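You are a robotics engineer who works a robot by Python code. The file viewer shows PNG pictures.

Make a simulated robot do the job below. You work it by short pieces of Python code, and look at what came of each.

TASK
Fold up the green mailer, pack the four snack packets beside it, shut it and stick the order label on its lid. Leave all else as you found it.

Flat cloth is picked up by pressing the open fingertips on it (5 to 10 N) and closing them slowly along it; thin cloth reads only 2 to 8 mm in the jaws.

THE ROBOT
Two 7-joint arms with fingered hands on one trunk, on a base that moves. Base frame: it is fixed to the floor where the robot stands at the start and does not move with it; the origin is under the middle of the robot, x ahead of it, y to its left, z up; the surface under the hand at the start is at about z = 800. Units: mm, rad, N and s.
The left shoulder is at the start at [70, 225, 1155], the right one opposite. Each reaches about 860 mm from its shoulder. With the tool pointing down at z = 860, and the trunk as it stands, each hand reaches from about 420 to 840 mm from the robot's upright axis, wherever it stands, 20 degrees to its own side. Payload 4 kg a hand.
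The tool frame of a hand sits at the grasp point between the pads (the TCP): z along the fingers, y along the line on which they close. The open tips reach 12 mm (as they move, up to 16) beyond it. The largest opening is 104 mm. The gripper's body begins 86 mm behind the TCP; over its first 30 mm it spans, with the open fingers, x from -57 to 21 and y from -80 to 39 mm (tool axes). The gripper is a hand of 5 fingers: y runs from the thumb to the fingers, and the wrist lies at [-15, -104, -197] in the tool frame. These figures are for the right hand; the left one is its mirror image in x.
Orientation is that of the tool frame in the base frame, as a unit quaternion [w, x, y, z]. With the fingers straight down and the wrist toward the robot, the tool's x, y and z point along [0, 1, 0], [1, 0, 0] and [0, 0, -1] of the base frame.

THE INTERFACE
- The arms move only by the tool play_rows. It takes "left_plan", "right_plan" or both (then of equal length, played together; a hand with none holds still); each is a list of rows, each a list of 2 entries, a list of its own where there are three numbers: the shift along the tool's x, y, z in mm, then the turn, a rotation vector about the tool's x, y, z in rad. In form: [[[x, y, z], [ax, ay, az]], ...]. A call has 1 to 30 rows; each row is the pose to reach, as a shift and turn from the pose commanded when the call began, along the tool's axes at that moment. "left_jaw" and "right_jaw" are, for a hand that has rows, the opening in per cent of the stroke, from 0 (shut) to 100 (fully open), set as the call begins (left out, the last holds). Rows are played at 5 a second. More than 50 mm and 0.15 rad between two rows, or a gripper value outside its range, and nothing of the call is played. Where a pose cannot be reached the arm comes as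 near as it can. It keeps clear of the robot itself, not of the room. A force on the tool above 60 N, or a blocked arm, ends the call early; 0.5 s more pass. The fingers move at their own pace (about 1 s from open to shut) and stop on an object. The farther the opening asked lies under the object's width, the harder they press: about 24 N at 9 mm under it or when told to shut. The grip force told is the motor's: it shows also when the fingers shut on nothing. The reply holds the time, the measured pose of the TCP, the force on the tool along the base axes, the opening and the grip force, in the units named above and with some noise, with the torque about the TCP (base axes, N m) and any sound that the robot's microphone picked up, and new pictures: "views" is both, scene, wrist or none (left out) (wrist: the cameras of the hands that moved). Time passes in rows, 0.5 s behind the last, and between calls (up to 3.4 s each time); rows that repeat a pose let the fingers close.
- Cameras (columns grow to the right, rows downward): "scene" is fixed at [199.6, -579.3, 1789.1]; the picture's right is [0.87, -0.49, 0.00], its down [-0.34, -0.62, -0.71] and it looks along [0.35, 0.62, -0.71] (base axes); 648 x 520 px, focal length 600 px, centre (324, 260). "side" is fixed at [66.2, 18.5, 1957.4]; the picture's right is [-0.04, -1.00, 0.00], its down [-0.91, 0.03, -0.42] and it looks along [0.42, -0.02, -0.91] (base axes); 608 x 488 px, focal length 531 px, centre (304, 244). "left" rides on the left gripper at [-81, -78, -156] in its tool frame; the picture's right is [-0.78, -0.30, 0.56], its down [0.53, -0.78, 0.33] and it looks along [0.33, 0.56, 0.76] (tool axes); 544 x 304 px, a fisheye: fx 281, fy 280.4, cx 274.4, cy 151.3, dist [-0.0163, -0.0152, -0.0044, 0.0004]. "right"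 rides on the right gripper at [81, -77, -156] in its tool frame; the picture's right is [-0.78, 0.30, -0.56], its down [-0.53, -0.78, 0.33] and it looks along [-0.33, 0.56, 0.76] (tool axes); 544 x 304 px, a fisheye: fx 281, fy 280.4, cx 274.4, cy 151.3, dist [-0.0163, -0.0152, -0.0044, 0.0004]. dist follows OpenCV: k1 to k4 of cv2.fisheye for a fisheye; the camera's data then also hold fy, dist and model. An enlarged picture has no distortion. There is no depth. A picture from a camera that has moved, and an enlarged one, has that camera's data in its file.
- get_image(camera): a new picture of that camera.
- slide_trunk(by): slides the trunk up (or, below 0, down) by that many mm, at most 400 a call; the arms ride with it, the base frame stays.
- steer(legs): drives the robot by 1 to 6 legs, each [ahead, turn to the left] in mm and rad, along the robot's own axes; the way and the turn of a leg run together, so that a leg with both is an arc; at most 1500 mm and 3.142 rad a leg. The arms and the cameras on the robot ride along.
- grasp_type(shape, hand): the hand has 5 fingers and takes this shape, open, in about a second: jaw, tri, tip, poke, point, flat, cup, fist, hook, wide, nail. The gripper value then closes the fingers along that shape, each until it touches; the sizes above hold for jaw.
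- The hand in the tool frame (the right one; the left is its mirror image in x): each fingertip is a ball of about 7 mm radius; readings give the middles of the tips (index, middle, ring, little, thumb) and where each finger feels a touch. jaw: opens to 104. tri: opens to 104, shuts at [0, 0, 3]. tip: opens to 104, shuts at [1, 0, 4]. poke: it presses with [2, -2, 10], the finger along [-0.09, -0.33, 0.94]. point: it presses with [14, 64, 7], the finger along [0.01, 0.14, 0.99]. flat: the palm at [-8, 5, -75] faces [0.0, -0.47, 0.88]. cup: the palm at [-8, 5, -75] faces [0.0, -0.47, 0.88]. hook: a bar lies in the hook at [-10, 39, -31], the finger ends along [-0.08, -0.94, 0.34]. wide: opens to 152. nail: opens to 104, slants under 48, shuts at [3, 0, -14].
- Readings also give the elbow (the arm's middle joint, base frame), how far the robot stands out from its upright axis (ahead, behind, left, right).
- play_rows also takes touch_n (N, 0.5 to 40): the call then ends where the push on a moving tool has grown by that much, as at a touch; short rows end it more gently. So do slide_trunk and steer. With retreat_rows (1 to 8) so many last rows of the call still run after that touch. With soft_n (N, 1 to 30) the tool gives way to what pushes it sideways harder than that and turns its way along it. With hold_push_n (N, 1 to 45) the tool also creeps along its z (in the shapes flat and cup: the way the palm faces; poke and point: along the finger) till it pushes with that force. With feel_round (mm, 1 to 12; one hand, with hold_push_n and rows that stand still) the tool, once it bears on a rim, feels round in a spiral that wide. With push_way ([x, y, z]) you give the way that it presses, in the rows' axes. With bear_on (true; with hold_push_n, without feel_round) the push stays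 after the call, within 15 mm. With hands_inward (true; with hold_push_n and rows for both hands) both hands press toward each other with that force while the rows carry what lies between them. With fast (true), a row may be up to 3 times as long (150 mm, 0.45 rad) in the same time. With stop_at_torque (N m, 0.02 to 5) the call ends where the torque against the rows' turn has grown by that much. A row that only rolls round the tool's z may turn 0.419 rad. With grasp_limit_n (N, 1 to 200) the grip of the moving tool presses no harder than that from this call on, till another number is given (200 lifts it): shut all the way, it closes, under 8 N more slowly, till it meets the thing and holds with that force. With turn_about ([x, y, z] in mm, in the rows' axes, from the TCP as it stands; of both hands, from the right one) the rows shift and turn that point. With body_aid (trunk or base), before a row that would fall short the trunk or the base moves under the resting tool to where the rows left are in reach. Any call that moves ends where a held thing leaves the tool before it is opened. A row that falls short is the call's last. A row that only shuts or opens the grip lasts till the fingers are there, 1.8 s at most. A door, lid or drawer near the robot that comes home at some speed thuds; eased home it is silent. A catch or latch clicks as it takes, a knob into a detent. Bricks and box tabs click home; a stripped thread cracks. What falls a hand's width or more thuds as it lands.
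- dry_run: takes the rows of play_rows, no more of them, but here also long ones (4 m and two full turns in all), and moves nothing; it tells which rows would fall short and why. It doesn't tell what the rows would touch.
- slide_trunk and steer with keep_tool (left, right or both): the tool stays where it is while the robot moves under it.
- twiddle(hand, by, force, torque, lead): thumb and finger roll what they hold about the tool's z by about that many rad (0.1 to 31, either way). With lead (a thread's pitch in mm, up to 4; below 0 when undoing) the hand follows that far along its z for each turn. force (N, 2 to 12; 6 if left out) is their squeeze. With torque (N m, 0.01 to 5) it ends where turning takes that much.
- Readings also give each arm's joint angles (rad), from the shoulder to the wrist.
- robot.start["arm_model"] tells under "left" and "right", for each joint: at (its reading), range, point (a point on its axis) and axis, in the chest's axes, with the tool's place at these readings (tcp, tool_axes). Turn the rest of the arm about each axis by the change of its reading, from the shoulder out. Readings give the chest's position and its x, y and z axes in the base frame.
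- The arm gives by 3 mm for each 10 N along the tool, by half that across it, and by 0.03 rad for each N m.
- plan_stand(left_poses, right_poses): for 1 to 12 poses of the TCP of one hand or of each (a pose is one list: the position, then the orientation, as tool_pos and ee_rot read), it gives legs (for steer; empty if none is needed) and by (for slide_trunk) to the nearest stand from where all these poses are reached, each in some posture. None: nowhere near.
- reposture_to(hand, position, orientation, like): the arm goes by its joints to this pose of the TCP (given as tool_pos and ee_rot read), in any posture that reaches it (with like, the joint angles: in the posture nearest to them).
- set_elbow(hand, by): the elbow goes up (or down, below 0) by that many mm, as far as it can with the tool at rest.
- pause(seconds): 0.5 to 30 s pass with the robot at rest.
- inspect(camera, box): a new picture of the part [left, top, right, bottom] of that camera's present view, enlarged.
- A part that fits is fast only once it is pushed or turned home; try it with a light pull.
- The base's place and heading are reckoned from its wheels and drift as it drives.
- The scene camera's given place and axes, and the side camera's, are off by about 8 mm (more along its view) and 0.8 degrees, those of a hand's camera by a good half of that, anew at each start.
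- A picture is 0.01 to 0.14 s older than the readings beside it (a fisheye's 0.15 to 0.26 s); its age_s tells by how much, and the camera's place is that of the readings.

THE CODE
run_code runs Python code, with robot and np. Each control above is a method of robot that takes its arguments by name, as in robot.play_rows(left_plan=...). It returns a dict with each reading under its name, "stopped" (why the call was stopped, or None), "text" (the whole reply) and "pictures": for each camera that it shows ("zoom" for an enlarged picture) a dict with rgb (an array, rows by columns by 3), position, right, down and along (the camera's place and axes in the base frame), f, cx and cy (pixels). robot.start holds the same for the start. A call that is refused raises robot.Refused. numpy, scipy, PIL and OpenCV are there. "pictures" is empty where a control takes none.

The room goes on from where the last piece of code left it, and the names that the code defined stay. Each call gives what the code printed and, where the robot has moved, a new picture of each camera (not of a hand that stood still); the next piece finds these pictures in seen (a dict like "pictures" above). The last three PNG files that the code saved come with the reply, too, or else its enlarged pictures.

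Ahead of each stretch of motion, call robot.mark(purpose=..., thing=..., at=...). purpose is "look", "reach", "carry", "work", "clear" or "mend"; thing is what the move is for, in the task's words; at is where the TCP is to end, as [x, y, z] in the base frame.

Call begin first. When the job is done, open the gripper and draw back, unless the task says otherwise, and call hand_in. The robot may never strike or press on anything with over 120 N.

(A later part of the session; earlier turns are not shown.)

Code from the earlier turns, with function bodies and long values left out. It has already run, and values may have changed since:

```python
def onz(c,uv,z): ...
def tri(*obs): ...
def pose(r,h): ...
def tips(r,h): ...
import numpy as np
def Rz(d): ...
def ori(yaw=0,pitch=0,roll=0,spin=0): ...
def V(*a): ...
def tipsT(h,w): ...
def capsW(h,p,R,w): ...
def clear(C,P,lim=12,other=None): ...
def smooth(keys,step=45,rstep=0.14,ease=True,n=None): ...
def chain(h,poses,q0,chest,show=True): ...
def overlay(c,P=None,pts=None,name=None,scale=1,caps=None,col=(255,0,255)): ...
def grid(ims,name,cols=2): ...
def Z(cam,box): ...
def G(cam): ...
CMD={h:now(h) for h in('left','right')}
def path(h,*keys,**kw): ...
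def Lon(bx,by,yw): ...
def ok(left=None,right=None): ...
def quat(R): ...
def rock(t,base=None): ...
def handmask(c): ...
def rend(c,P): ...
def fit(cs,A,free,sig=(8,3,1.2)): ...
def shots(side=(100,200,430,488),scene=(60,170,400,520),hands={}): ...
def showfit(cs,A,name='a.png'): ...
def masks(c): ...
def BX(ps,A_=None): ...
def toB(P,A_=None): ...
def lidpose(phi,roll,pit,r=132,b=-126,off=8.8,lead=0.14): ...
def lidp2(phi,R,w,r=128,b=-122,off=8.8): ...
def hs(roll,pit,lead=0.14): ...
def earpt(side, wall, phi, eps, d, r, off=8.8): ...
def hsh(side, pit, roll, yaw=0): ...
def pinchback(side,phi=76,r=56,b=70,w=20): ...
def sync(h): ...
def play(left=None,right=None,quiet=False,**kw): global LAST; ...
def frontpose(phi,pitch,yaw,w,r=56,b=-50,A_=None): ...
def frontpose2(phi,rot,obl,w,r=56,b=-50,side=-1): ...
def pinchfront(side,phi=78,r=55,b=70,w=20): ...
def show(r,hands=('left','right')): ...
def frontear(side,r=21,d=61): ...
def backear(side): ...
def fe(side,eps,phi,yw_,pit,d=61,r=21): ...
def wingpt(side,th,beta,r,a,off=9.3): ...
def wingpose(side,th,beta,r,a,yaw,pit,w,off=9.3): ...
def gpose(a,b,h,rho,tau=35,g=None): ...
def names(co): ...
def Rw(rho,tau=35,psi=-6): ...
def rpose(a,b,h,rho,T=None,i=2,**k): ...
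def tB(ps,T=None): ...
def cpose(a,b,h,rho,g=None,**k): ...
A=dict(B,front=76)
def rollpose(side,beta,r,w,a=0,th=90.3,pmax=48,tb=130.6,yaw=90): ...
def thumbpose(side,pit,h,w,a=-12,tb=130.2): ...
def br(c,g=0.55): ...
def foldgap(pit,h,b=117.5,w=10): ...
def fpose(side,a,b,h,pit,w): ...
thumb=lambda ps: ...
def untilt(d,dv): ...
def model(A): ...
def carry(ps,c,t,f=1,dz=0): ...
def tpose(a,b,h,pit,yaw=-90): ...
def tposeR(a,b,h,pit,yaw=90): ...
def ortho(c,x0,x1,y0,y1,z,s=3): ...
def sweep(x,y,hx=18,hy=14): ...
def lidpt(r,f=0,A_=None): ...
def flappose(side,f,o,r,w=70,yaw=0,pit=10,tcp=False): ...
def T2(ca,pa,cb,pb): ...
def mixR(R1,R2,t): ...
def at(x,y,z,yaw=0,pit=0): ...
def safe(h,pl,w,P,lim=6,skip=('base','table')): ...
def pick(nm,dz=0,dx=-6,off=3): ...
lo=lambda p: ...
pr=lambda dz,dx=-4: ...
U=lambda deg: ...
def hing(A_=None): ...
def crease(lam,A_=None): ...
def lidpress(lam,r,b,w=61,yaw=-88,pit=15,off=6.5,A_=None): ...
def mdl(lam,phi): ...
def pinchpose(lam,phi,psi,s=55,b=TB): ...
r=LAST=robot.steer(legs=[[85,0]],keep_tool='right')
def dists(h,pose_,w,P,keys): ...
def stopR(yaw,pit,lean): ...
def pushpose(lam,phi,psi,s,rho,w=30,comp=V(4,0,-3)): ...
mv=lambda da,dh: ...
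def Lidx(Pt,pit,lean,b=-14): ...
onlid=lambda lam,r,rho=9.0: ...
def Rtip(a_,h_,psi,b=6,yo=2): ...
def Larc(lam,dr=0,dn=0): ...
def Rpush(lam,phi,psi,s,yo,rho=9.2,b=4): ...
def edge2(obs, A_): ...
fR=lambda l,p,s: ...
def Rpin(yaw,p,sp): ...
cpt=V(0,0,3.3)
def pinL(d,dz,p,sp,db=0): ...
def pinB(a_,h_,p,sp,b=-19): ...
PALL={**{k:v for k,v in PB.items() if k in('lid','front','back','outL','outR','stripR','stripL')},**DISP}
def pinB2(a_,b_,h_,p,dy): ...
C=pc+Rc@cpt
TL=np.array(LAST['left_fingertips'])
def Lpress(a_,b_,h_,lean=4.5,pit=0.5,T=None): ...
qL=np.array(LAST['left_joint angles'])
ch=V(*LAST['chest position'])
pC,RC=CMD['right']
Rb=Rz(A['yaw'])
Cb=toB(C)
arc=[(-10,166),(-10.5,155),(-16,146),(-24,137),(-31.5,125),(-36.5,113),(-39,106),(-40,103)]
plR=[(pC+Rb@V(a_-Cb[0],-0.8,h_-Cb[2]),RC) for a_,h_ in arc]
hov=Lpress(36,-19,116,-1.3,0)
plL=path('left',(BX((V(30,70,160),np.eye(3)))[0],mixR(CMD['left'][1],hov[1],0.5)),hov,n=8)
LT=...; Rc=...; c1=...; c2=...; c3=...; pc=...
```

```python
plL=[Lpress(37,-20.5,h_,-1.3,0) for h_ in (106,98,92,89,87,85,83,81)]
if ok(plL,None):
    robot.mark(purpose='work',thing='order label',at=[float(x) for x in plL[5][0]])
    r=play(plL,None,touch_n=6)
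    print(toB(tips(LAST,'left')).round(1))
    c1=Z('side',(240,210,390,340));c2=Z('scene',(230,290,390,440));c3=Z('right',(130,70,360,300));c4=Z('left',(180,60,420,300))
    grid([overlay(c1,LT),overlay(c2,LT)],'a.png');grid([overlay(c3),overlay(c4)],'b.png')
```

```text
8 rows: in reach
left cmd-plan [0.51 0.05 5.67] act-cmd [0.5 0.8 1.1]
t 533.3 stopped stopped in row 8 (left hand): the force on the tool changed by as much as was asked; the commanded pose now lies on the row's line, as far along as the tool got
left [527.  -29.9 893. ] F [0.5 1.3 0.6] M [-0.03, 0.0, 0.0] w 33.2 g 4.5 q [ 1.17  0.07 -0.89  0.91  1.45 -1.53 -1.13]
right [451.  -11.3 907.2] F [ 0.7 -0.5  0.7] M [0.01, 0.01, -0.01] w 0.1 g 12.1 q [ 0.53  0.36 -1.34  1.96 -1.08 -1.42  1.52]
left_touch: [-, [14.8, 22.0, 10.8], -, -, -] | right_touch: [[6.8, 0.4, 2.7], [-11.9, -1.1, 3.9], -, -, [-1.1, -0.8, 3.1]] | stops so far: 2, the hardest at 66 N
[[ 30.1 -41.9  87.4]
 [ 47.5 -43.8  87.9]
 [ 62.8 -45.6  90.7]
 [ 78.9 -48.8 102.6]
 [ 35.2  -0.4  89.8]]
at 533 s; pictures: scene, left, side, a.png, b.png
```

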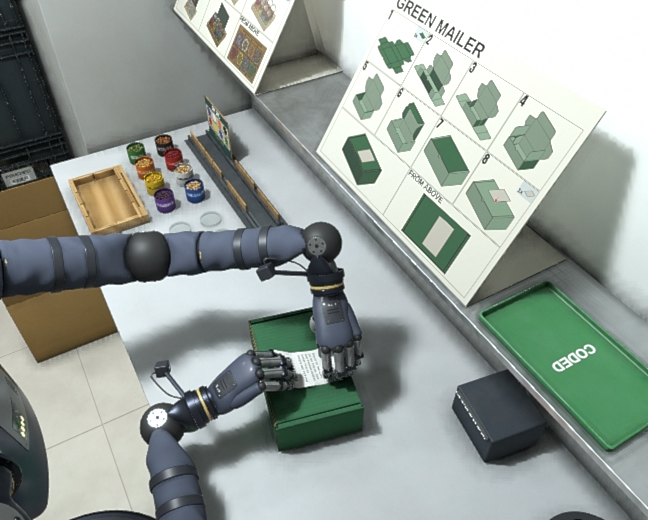

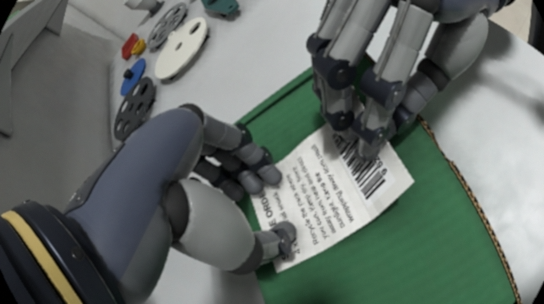

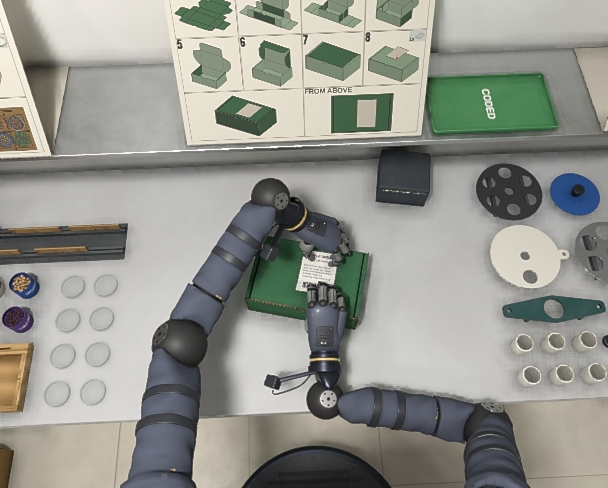

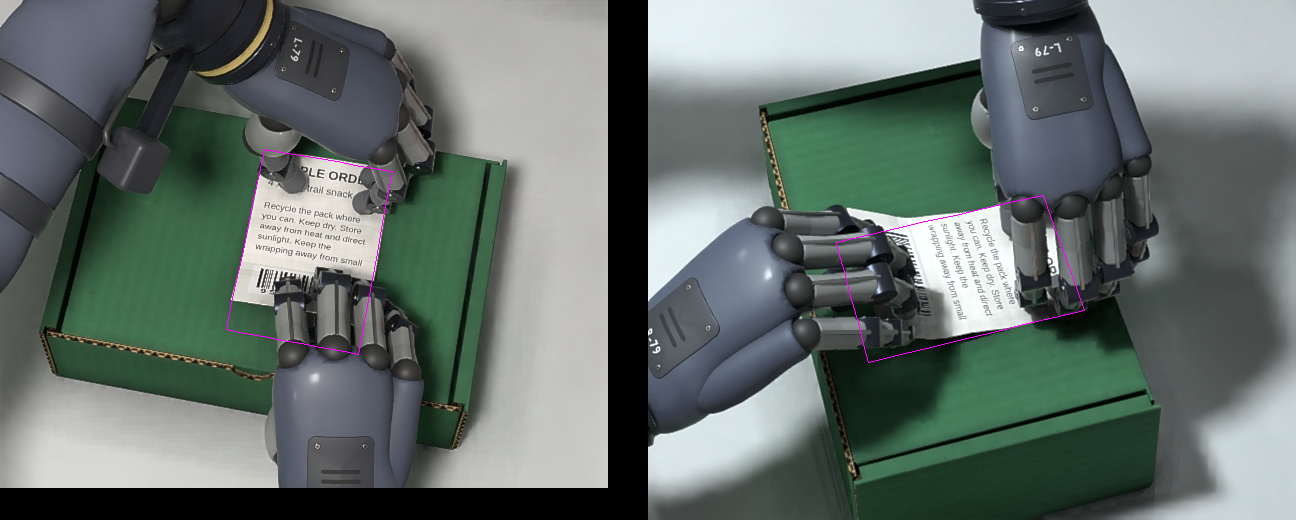

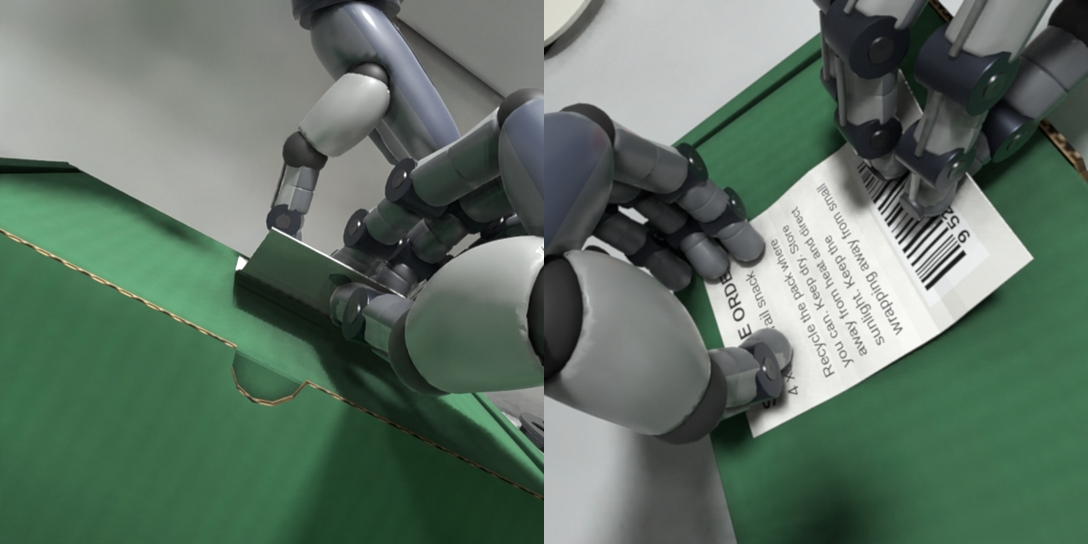

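```python
pC,RC=CMD['right'];Rb=Rz(A['yaw'])
T14=tipsT('right',14);print(np.round(T14,1))
Rs=Rb@ori(4,48)
pS=BX((V(-87.3,-27,62),np.eye(3)))[0]-Rs@T14[1]
stop=(pS,Rs)
k0=(pC+Rb@V(-3,0,1),RC);k1=(pC+Rb@V(-28,0,3),RC);k2=(pC+Rb@V(-62,0,0),mixR(RC,Rs,0.35));k3=(pS+Rb@V(-10,0,18),mixR(RC,Rs,0.85))
plR=[(pC,RC),k0]+smooth([k0,k1,k2,k3,stop],step=18)
pL,RL=CMD['left'];plL=[(pL+V(0,0,-1.5),RL)]
for p,R in plR: print(toB(p).round(),clear(capsW('right',p,R,14),{k:PALL[k] for k in('lid','front')},9))
print(toB(T14@Rs.T+pS).round(1))
ok(plL,plR)
```

```text
[[  6.   14.    3.9]
 [-11.   14.    4. ]
 [-27.1  15.    0. ]
 [-42.1  16.3 -12.9]
 [  0.  -14.4   2.9]]
[-41. -20. 105.] ['lid:t3 7', 'front:t2 7']
[-44. -20. 106.] ['lid:t3 8', 'front:t2 7']
[-54. -20. 107.] ['front:t2 8']
[-66. -20. 108.] ['front:t3 8']
[-84. -20. 107.] []
[-102.  -20.  105.] []
[-108.  -18.   92.] []
[-110.  -17.   74.] []
[-107.  -17.   63.] ['front:m3 9']
[-100.  -17.   54.] ['lid:m3 6', 'front:m3 2']
[[ -88.6  -10.    62.1]
 [ -87.3  -27.    62. ]
 [ -88.5  -43.3   65.4]
 [ -96.1  -58.8   75.1]
 [-107.9  -17.4   41.6]]
10 rows: in reach
at 533 s; pictures: scene, side
```

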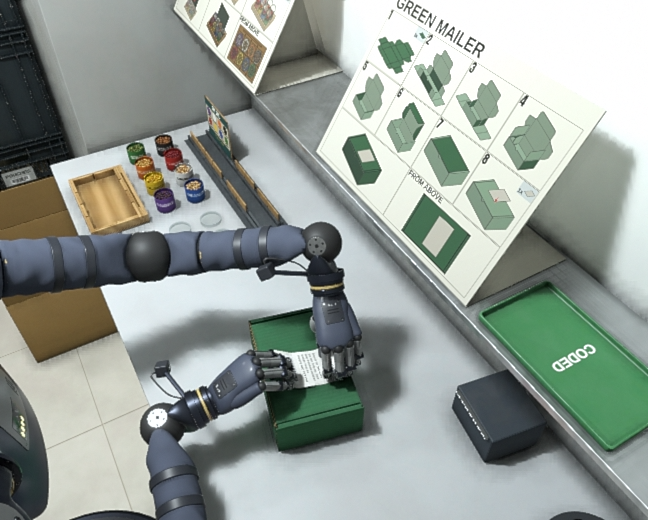

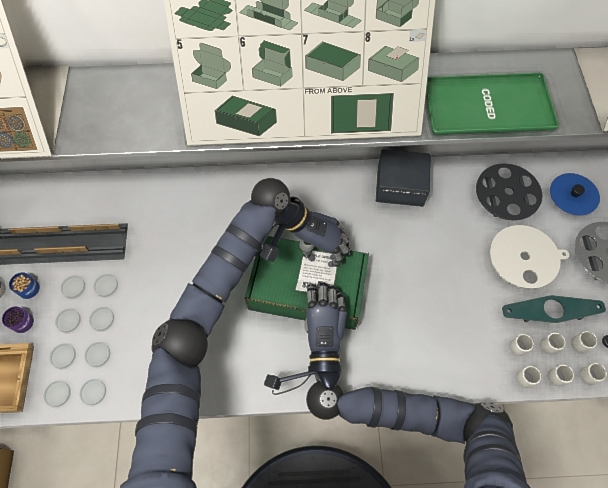

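```python
plR2=[plR[0]]+plR
robot.mark(purpose='clear',thing='order label',at=[float(x) for x in plR2[-1][0]])
r=play(plL,plR2,right_jaw=14)
print(toB(tips(LAST,'left')).round(1),toB(tips(LAST,'right')).round(1))
c1=Z('side',(240,210,390,340));c2=Z('scene',(230,290,390,440));c3=Z('right',(130,30,360,260));c4=Z('left',(180,60,420,300))
grid([overlay(c1,LT),overlay(c2,LT)],'a.png');grid([overlay(c3),overlay(c4)],'b.png')
```

```text
left cmd-plan [0. 0. 0.] act-cmd [0.7 0.5 2.4]
right cmd-plan [0. 0. 0.] act-cmd [-3.78  0.45 28.93]
t 537.1 stopped None
left [527.2 -30.2 892.8] F [-1.6  0.5  3. ] M [-0.01, 0.03, -0.03] w 38.8 g 0.0 q [ 1.18  0.06 -0.89  0.87  1.45 -1.53 -1.16]
right [391.    5.3 884.9] F [ 0.1 -5.1 54.2] M [-0.05, 0.21, 0.19] w 14.9 g 0.1 q [ 0.4   0.2  -1.34  1.99 -1.07 -1.64  1.3 ]
left_touch: [-, [6.5, 23.5, 12.8], -, -, [-4.1, -30.3, 12.4]] | right_touch: [[5.7, 10.2, 6.2], [-10.9, 11.2, 7.3], [-27.7, 8.9, 1.7], -, [0.8, -4.7, -1.5]] | stops so far: 2, the hardest at 66 N
[[ 30.5 -46.1  87.3]
 [ 46.  -46.   87.8]
 [ 63.  -45.9  90.4]
 [ 79.1 -49.2 102.3]
 [ 36.6   6.   88.1]] [[ -91.7  -10.1   92.6]
 [ -90.5  -26.8   92.1]
 [ -93.1  -43.8   93.2]
 [ -99.3  -61.4  103.1]
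 [-105.4  -16.5   85.5]]
at 538 s; pictures: scene, right, left, side, a.png, b.png
```

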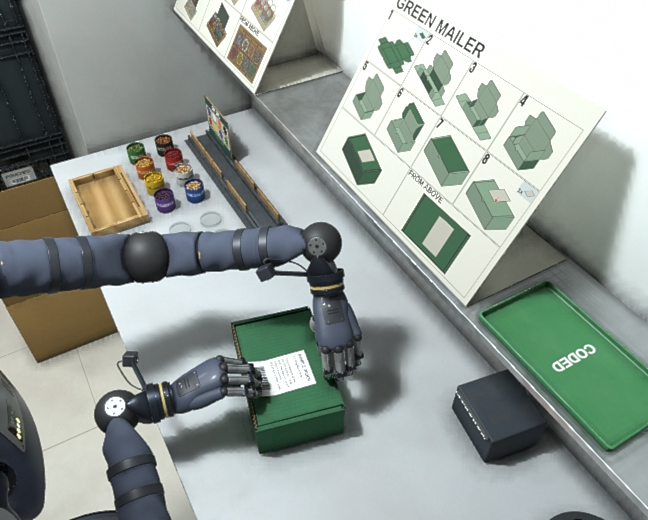

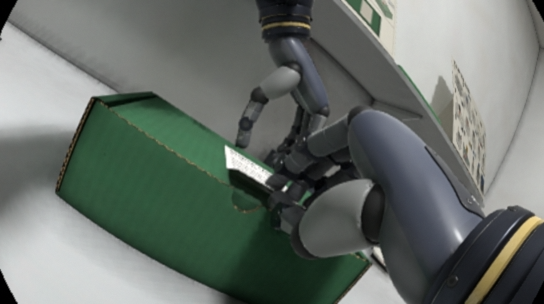

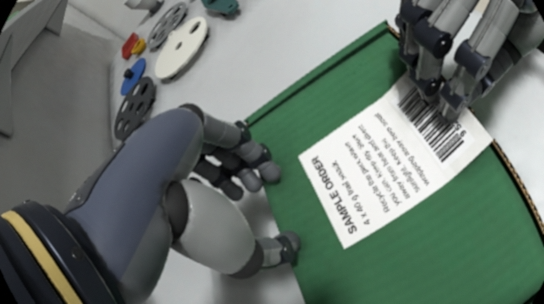

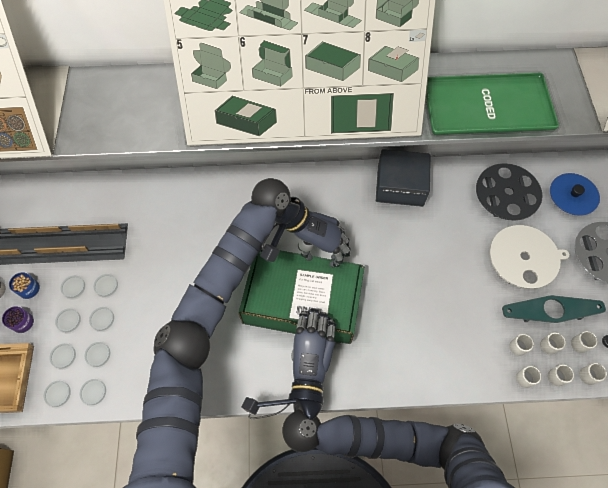

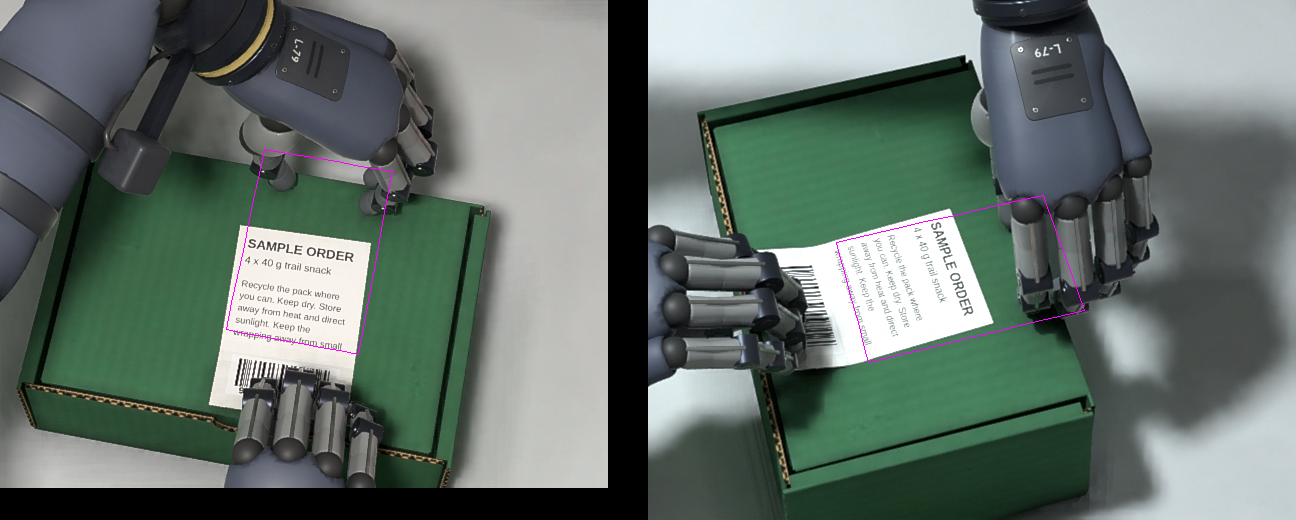

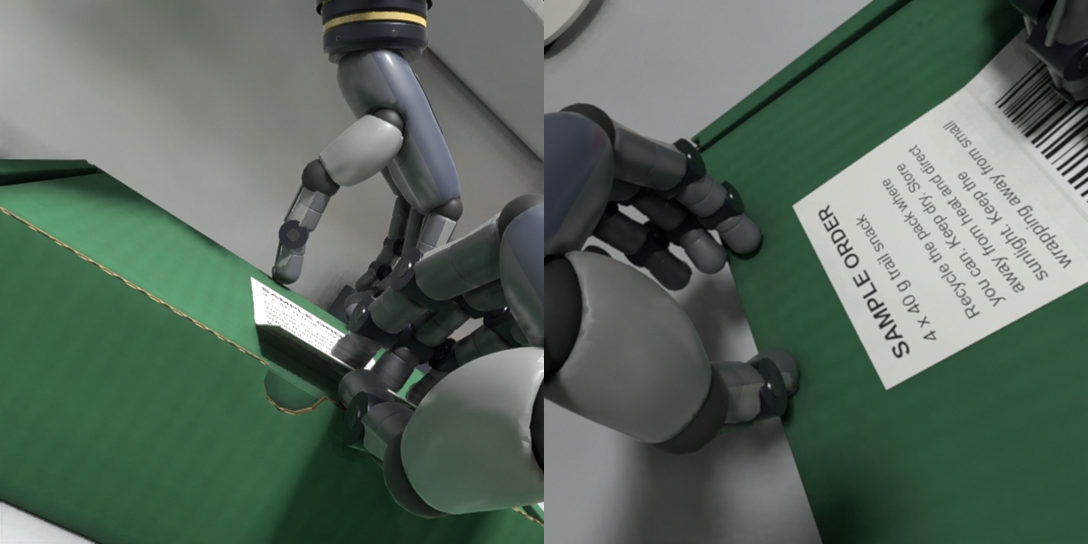

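```python
print(LAST['text'])
cs=shots(side=(220,220,390,355),scene=(205,265,385,465));cr=G('right');cl=G('left')
a0=dict(A);a0.update(x=462,y=5)
A2=fit(cs+[cr],a0,['x','y','yaw','lid'])
print('R tips',toB(tips(LAST,'right'),A2).round(1));print('L tips',toB(tips(LAST,'left'),A2).round(1))
for px in [(240,225),(371,243),(225,323)]: print(toB(onz(c1,px,801.7+79),A2).round(1))
print('nl',toB(tri((c1,(209,405)),(c3,(262,358)))[0],A2).round(1))
d1=Z('right',(215,145,325,255));d2=Z('left',(380,10,540,170));d3=Z('scene',(220,340,300,420))
grid([overlay(d1),overlay(d2)],'b.png');grid([overlay(d3),overlay(cs[1],model(A2))],'a.png')
```

```text
clock: 537.1
left_tool_pos: [527.2, -30.2, 892.8]
left_ee_rot: [-0.002, 0.993, -0.119, -0.01]
left_contact_force: [-1.6, 0.5, 3.0]
left_moment: [-0.01, 0.03, -0.03]
left_width: 38.8
left_gripper_force: 0.0
left_shape: jaw
left_fingertips: [[-5.8, 25.7, 3.9], [9.7, 25.5, 3.1], [26.6, 25.3, 0.1], [42.5, 28.5, -12.1], [0.0, -26.4, 3.0]]
left_touch: [-, [6.5, 23.5, 12.8], -, -, [-4.1, -30.3, 12.4]]
left_joint angles: [1.178, 0.059, -0.887, 0.867, 1.447, -1.527, -1.159]
left_elbow: [312.0, 226.6, 1042.7]
right_tool_pos: [391.0, 5.3, 884.9]
right_ee_rot: [0.316, 0.693, 0.584, 0.281]
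right_contact_force: [0.1, -5.1, 54.2]
right_moment: [-0.05, 0.21, 0.19]
right_width: 14.9
right_gripper_force: 0.1
right_shape: jaw
right_fingertips: [[6.5, 15.4, 4.0], [-10.3, 15.3, 4.1], [-27.0, 13.9, 0.2], [-43.9, 17.0, -12.1], [1.0, 1.0, -2.4]]
right_touch: [[5.7, 10.2, 6.2], [-10.9, 11.2, 7.3], [-27.7, 8.9, 1.7], -, [0.8, -4.7, -1.5]]
right_joint angles: [0.403, 0.201, -1.34, 1.991, -1.072, -1.635, 1.302]
right_elbow: [134.9, -273.7, 860.9]
left joints allow a turn about the tool's z of: [0.349, -2.618]
right joints allow a turn about the tool's z of: [0.873, -4.538]
trunk travel left (down, up): [-652.0, 288.0]
robot x, y, heading: [-65.7, -4.9, -0.002]
stands out: [694.0, 270.0, 309.0, 338.0]
chest position: [-75.0, -3.5, 1157.5]
chest axes: [[1.0, 0.0008, 0.0054], [-0.0008, 1.0, 0.0007], [-0.0054, -0.0007, 1.0]]
stops so far: 2, the hardest at 66 N
{'x': 465.9, 'y': 9.5, 'yaw': -12.6, 'lid': 93.4} cost 1762
R tips [[-59.6 -13.4  92.6]
 [-58.6 -30.1  92.1]
 [-61.4 -47.1  93.2]
 [-67.8 -64.6 103.1]
 [-73.4 -19.6  85.5]]
L tips [[ 62.2 -50.9  87.3]
 [ 77.7 -50.9  87.8]
 [ 94.7 -51.   90.4]
 [110.7 -54.5 102.3]
 [ 68.9   1.1  88.1]]
[39.3 19.4 79. ]
[ 41.9 -56.9  79. ]
[-21.   16.7  79. ]
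nl [-69.9  15.5  78.1]
at 538 s; pictures: b.png, a.png
```

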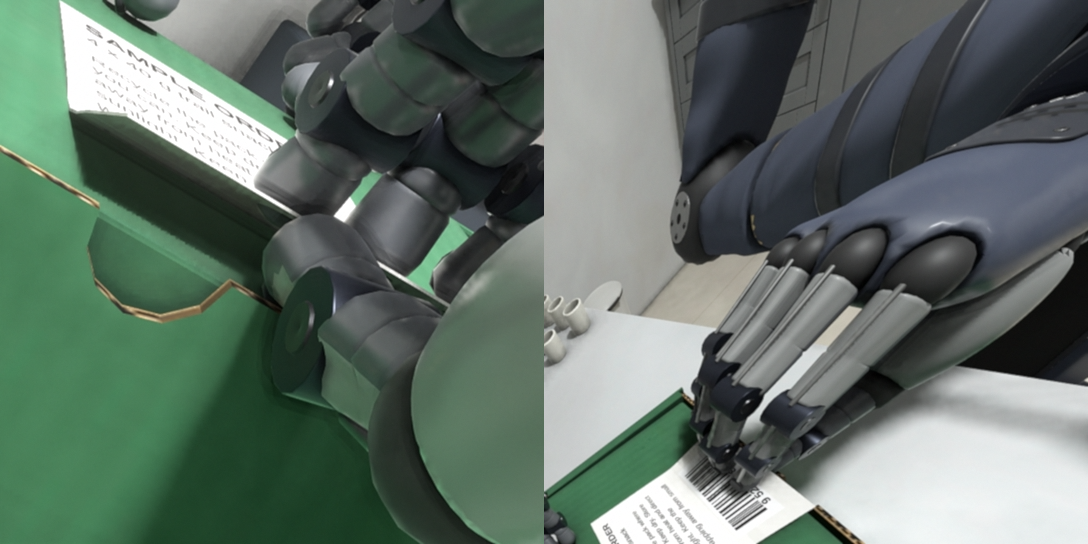

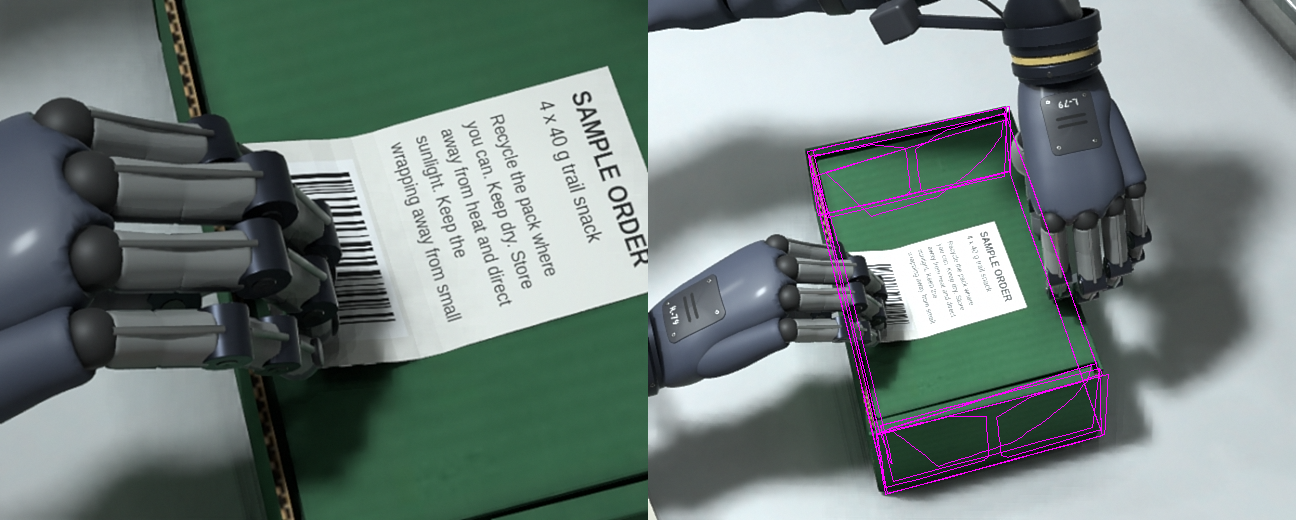

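```python
pC,RC=CMD['right']
plR=[(pC+V(-1.5*t,0,48*t),RC) for t in (0.3,0.6,0.85,1)]
if ok(None,plR):
    robot.mark(purpose='mend',thing='green mailer',at=[float(x) for x in plR[-1][0]])
    r=play(None,plR)
    cs=shots(side=(220,220,390,355),scene=(205,265,385,465));cr=G('right');cl=G('left')
    c1=Z('side',(230,220,380,350));c2=Z('scene',(215,300,365,450));c3=Z('right',(170,110,340,280));c4=Z('left',(270,40,520,290))
    grid([overlay(c1),overlay(c2)],'a.png');grid([overlay(c3),overlay(c4)],'b.png')
    print(LAST['right_fingertips'])
```

```text
4 rows: in reach
right cmd-plan [0. 0. 0.] act-cmd [-1.38 -0.15  5.53]
t 539.6 stopped None
left [530.8 -29.6 893. ] F [-2.2 -0.3  3.7] M [-0.12, 0.1, -0.04] w 37.2 g 0.0 q [ 1.18  0.06 -0.89  0.87  1.45 -1.53 -1.16]
right [391.9   4.7 909.5] F [ 4.2 -0.9 11.1] M [0.09, 0.09, -0.05] w 19.0 g 0.0 q [ 0.44  0.18 -1.32  2.06 -1.02 -1.69  1.2 ]
left_touch: [[-7.6, 25.7, 12.1], -, -, -, -] | right_touch: [-, -, -, -, [5.0, -38.0, 3.1]] | stops so far: 2, the hardest at 66 N
[[6.5, 13.7, 5.3], [-10.6, 14.0, 4.7], [-28.2, 15.3, 0.3], [-43.9, 17.0, -12.1], [5.4, -30.3, 4.9]]
at 540 s; pictures: scene, right, left, side, a.png, b.png
```

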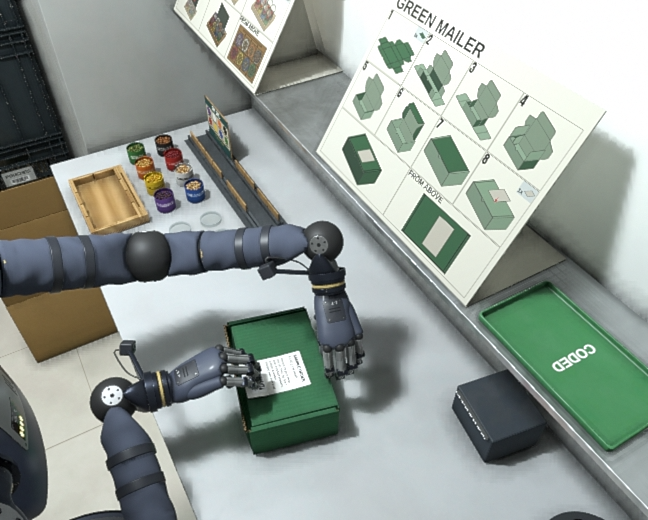

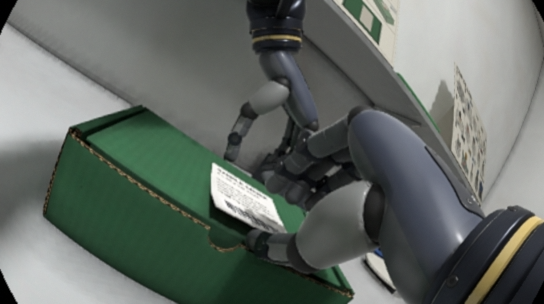

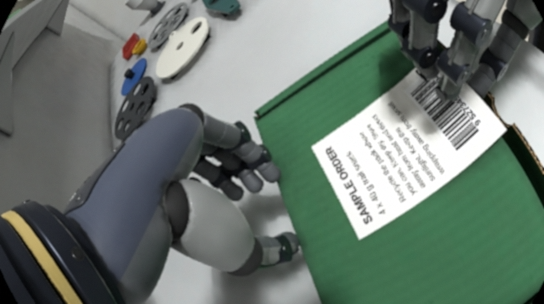

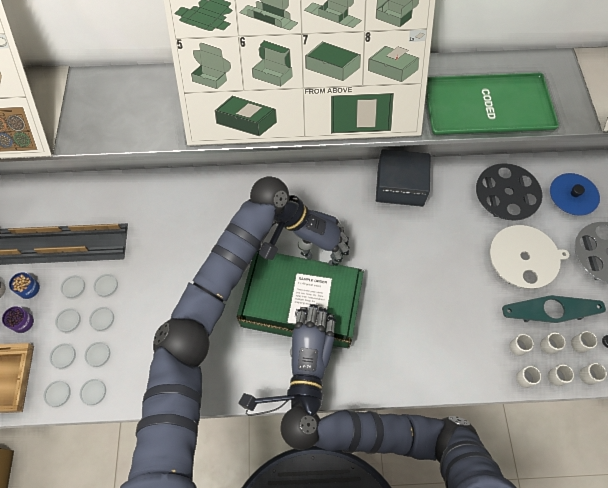

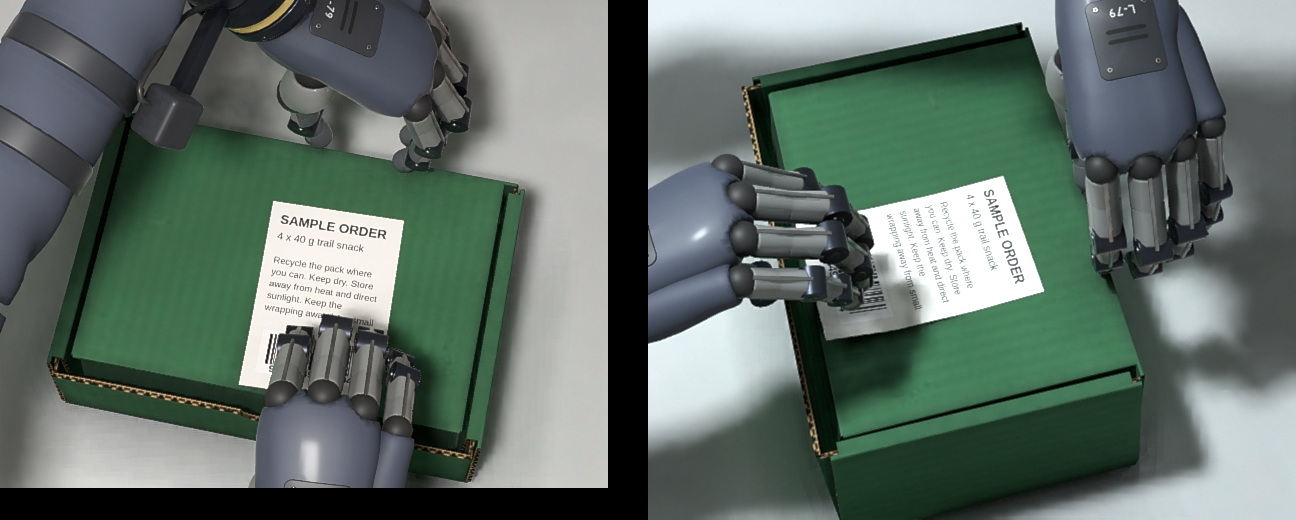

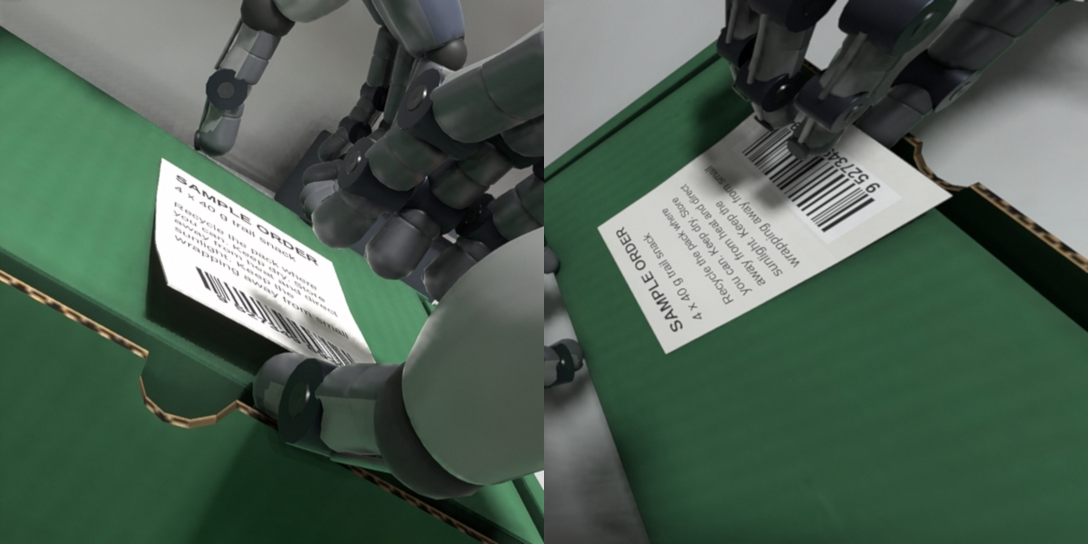

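```python
print(LAST['text'])
def fit2(cs,A_,free,sig=(8,3,1.2)):
    # as fit, with the label (white) masked out
    cs2=[]
    for c in cs:
        c=dict(c);rgb=c['rgb'].copy();cs2.append(c)
    return fit(cs2,A_,free,sig)
d1=Z('side',(228,300,288,350));d2=Z('side',(315,310,375,360));d3=Z('scene',(225,405,295,465));d4=Z('scene',(295,380,365,440))
grid([overlay(d1),overlay(d2)],'a.png');grid([overlay(d3),overlay(d4)],'b.png')
d5=Z('right',(20,80,200,260));d6=Z('side',(320,255,375,305))
grid([overlay(d5),overlay(d6)],'c.png')
```

```text
clock: 539.6
left_tool_pos: [530.8, -29.6, 893.0]
left_ee_rot: [0.0, 0.993, -0.118, -0.012]
left_contact_force: [-2.2, -0.3, 3.7]
left_moment: [-0.12, 0.1, -0.04]
left_width: 37.2
left_gripper_force: 0.0
left_shape: jaw
left_fingertips: [[-6.5, 25.5, 4.3], [11.1, 26.2, 3.4], [26.6, 25.3, 0.1], [42.5, 28.5, -12.1], [1.1, -26.1, 2.6]]
left_touch: [[-7.6, 25.7, 12.1], -, -, -, -]
left_joint angles: [1.182, 0.059, -0.887, 0.867, 1.449, -1.531, -1.157]
left_elbow: [314.5, 226.7, 1044.0]
right_tool_pos: [391.9, 4.7, 909.5]
right_ee_rot: [0.31, 0.697, 0.589, 0.266]
right_contact_force: [4.2, -0.9, 11.1]
right_moment: [0.09, 0.09, -0.05]
right_width: 19.0
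right_gripper_force: 0.0
right_shape: jaw
right_fingertips: [[6.5, 13.7, 5.3], [-10.6, 14.0, 4.7], [-28.2, 15.3, 0.3], [-43.9, 17.0, -12.1], [5.4, -30.3, 4.9]]
right_touch: [-, -, -, -, [5.0, -38.0, 3.1]]
right_joint angles: [0.44, 0.18, -1.321, 2.065, -1.019, -1.691, 1.196]
right_elbow: [146.1, -265.0, 861.2]
right joints allow a turn about the tool's z of: [0.698, -4.189]
trunk travel left (down, up): [-652.0, 288.0]
robot x, y, heading: [-65.8, -4.9, -0.0]
stands out: [698.0, 270.0, 310.0, 334.0]
chest position: [-69.5, -2.0, 1156.7]
chest axes: [[1.0, 0.0013, 0.0014], [-0.0013, 1.0, -0.0001], [-0.0014, 0.0001, 1.0]]
stops so far: 2, the hardest at 66 N
(c)
at 540 s; pictures: a.png, b.png, c.png
```

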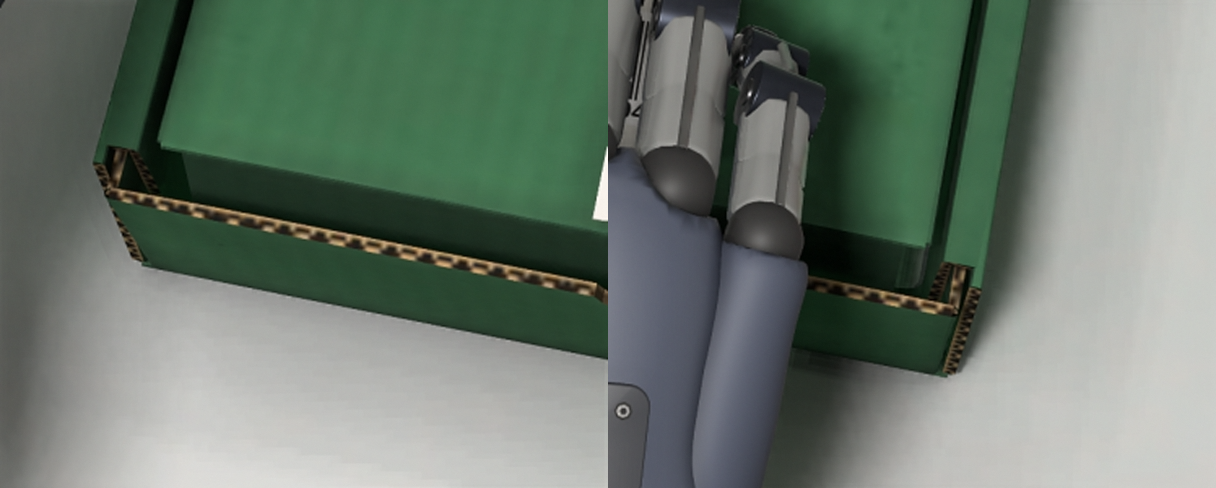

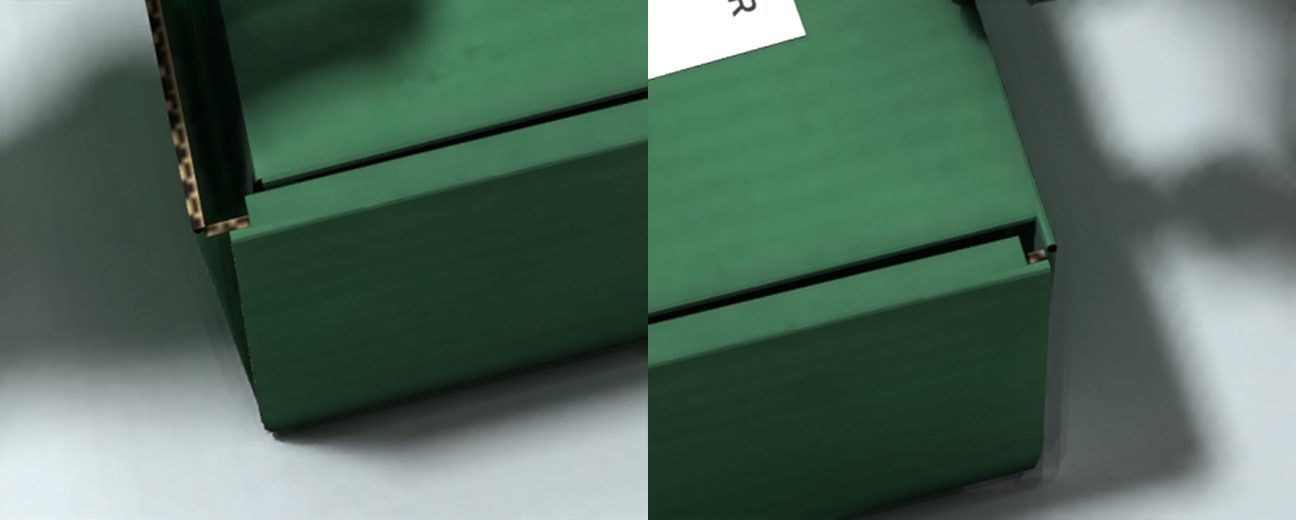

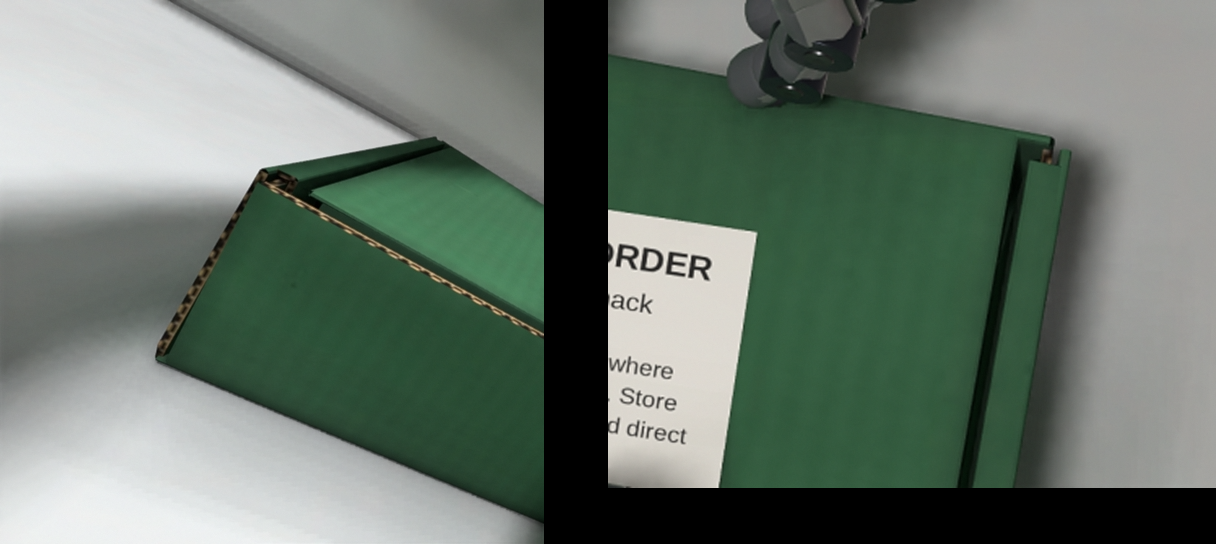

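```python
pC,RC=CMD['right']
plR=[(pC+V(-2*t,0,17*t),RC) for t in (0.3,0.65,1)]
if ok(None,plR):
    robot.mark(purpose='mend',thing='green mailer',at=[float(x) for x in plR[-1][0]])
    r=play(None,plR)
    cs=shots(side=(220,220,390,355),scene=(205,265,385,465));cr=G('right');cl=G('left')
    c1=Z('side',(230,220,380,350));c2=Z('scene',(215,300,365,450));c3=Z('right',(170,130,340,300));c4=Z('left',(270,40,520,290))
    grid([overlay(c1),overlay(c2)],'a.png');grid([overlay(c3),overlay(c4)],'b.png')
    print(LAST['right_fingertips'])
```

```text
3 rows: in reach
right cmd-plan [0. 0. 0.] act-cmd [-0.58 -0.85 -0.07]
t 541.8 stopped None
left [531.2 -29.4 893.1] F [-1.1  2.1  7. ] M [-0.11, 0.11, -0.09] w 34.8 g 0.1 q [ 1.18  0.06 -0.88  0.87  1.45 -1.53 -1.16]
right [390.7   4.  920.9] F [-0.2 -0.3 -0.6] M [-0.01, 0.0, 0.0] w 13.7 g 0.0 q [ 0.45  0.17 -1.31  2.1  -1.01 -1.71  1.15]
left_touch: [[-7.5, 26.9, 11.7], -, -, -, -] | stops so far: 2, the hardest at 66 N
[[6.5, 13.7, 5.3], [-10.6, 14.0, 4.7], [-28.2, 15.3, 0.3], [-43.9, 17.0, -12.1], [-0.3, -15.6, 3.0]]
at 542 s; pictures: scene, right, side, a.png, b.png
```

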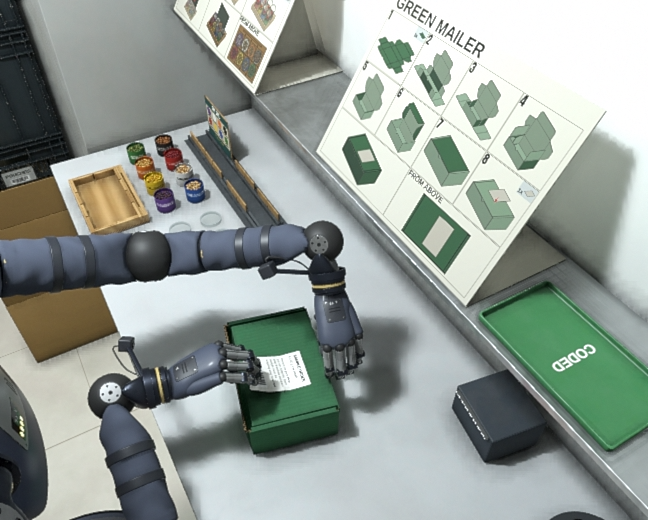

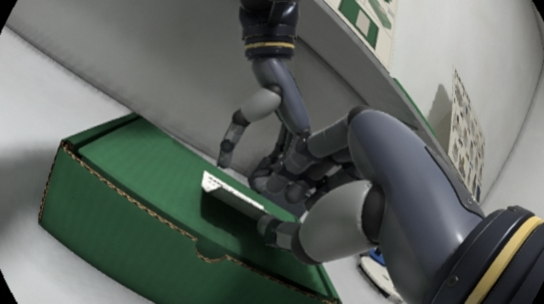

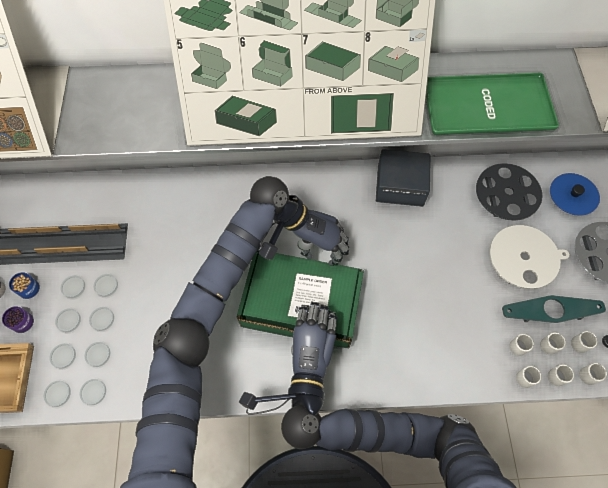

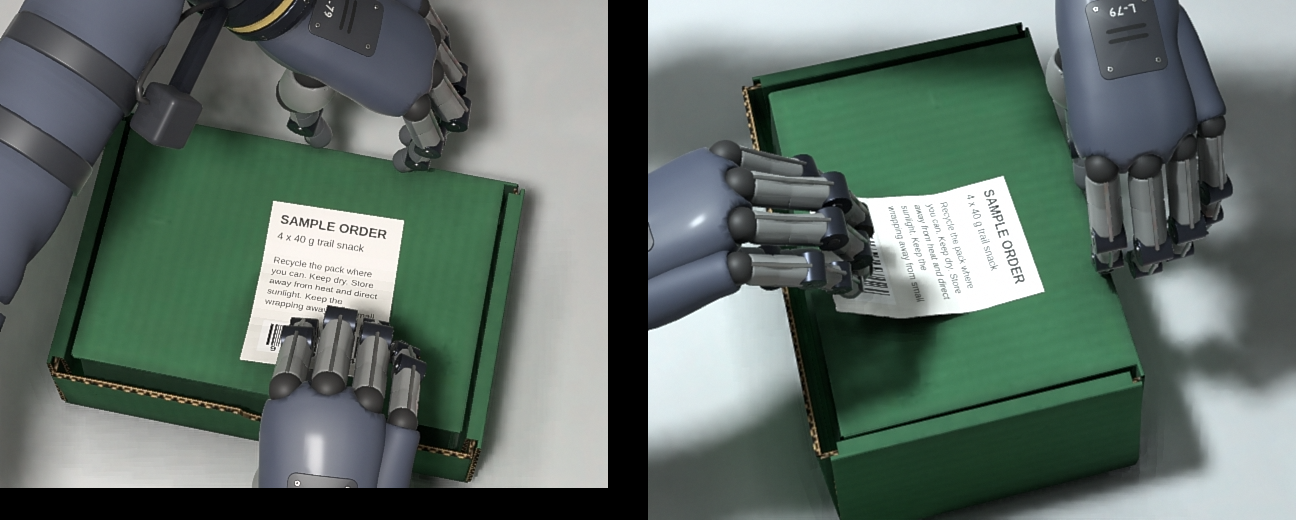

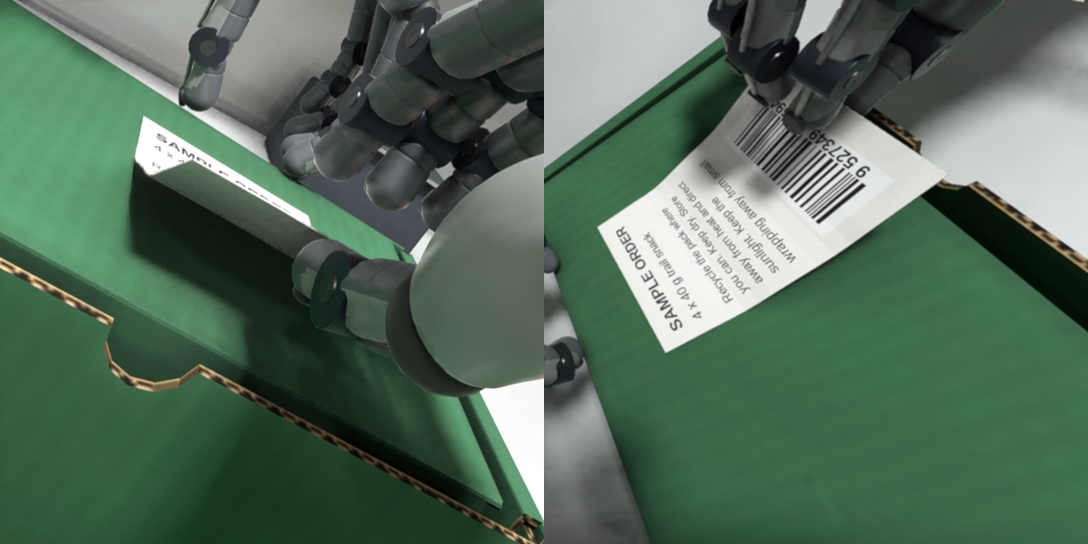

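```python
e1=Z('side',(228,245,298,335));e2=Z('side',(285,260,375,352));e3=Z('scene',(215,300,325,390));e4=Z('scene',(235,365,355,455))
grid([overlay(e1),overlay(e2)],'a.png');grid([overlay(e3),overlay(e4)],'b.png')
e5=Z('left',(240,90,400,260));e6=Z('right',(180,160,340,304))
grid([overlay(e5),overlay(e6)],'c.png')
print([x['rgb'].shape for x in (e1,e2,e3,e4,e5,e6)])
```

```text
[(488, 608, 3), (488, 608, 3), (520, 648, 3), (520, 648, 3), (544, 544, 3), (544, 544, 3)]
at 542 s; pictures: a.png, b.png, c.png
```

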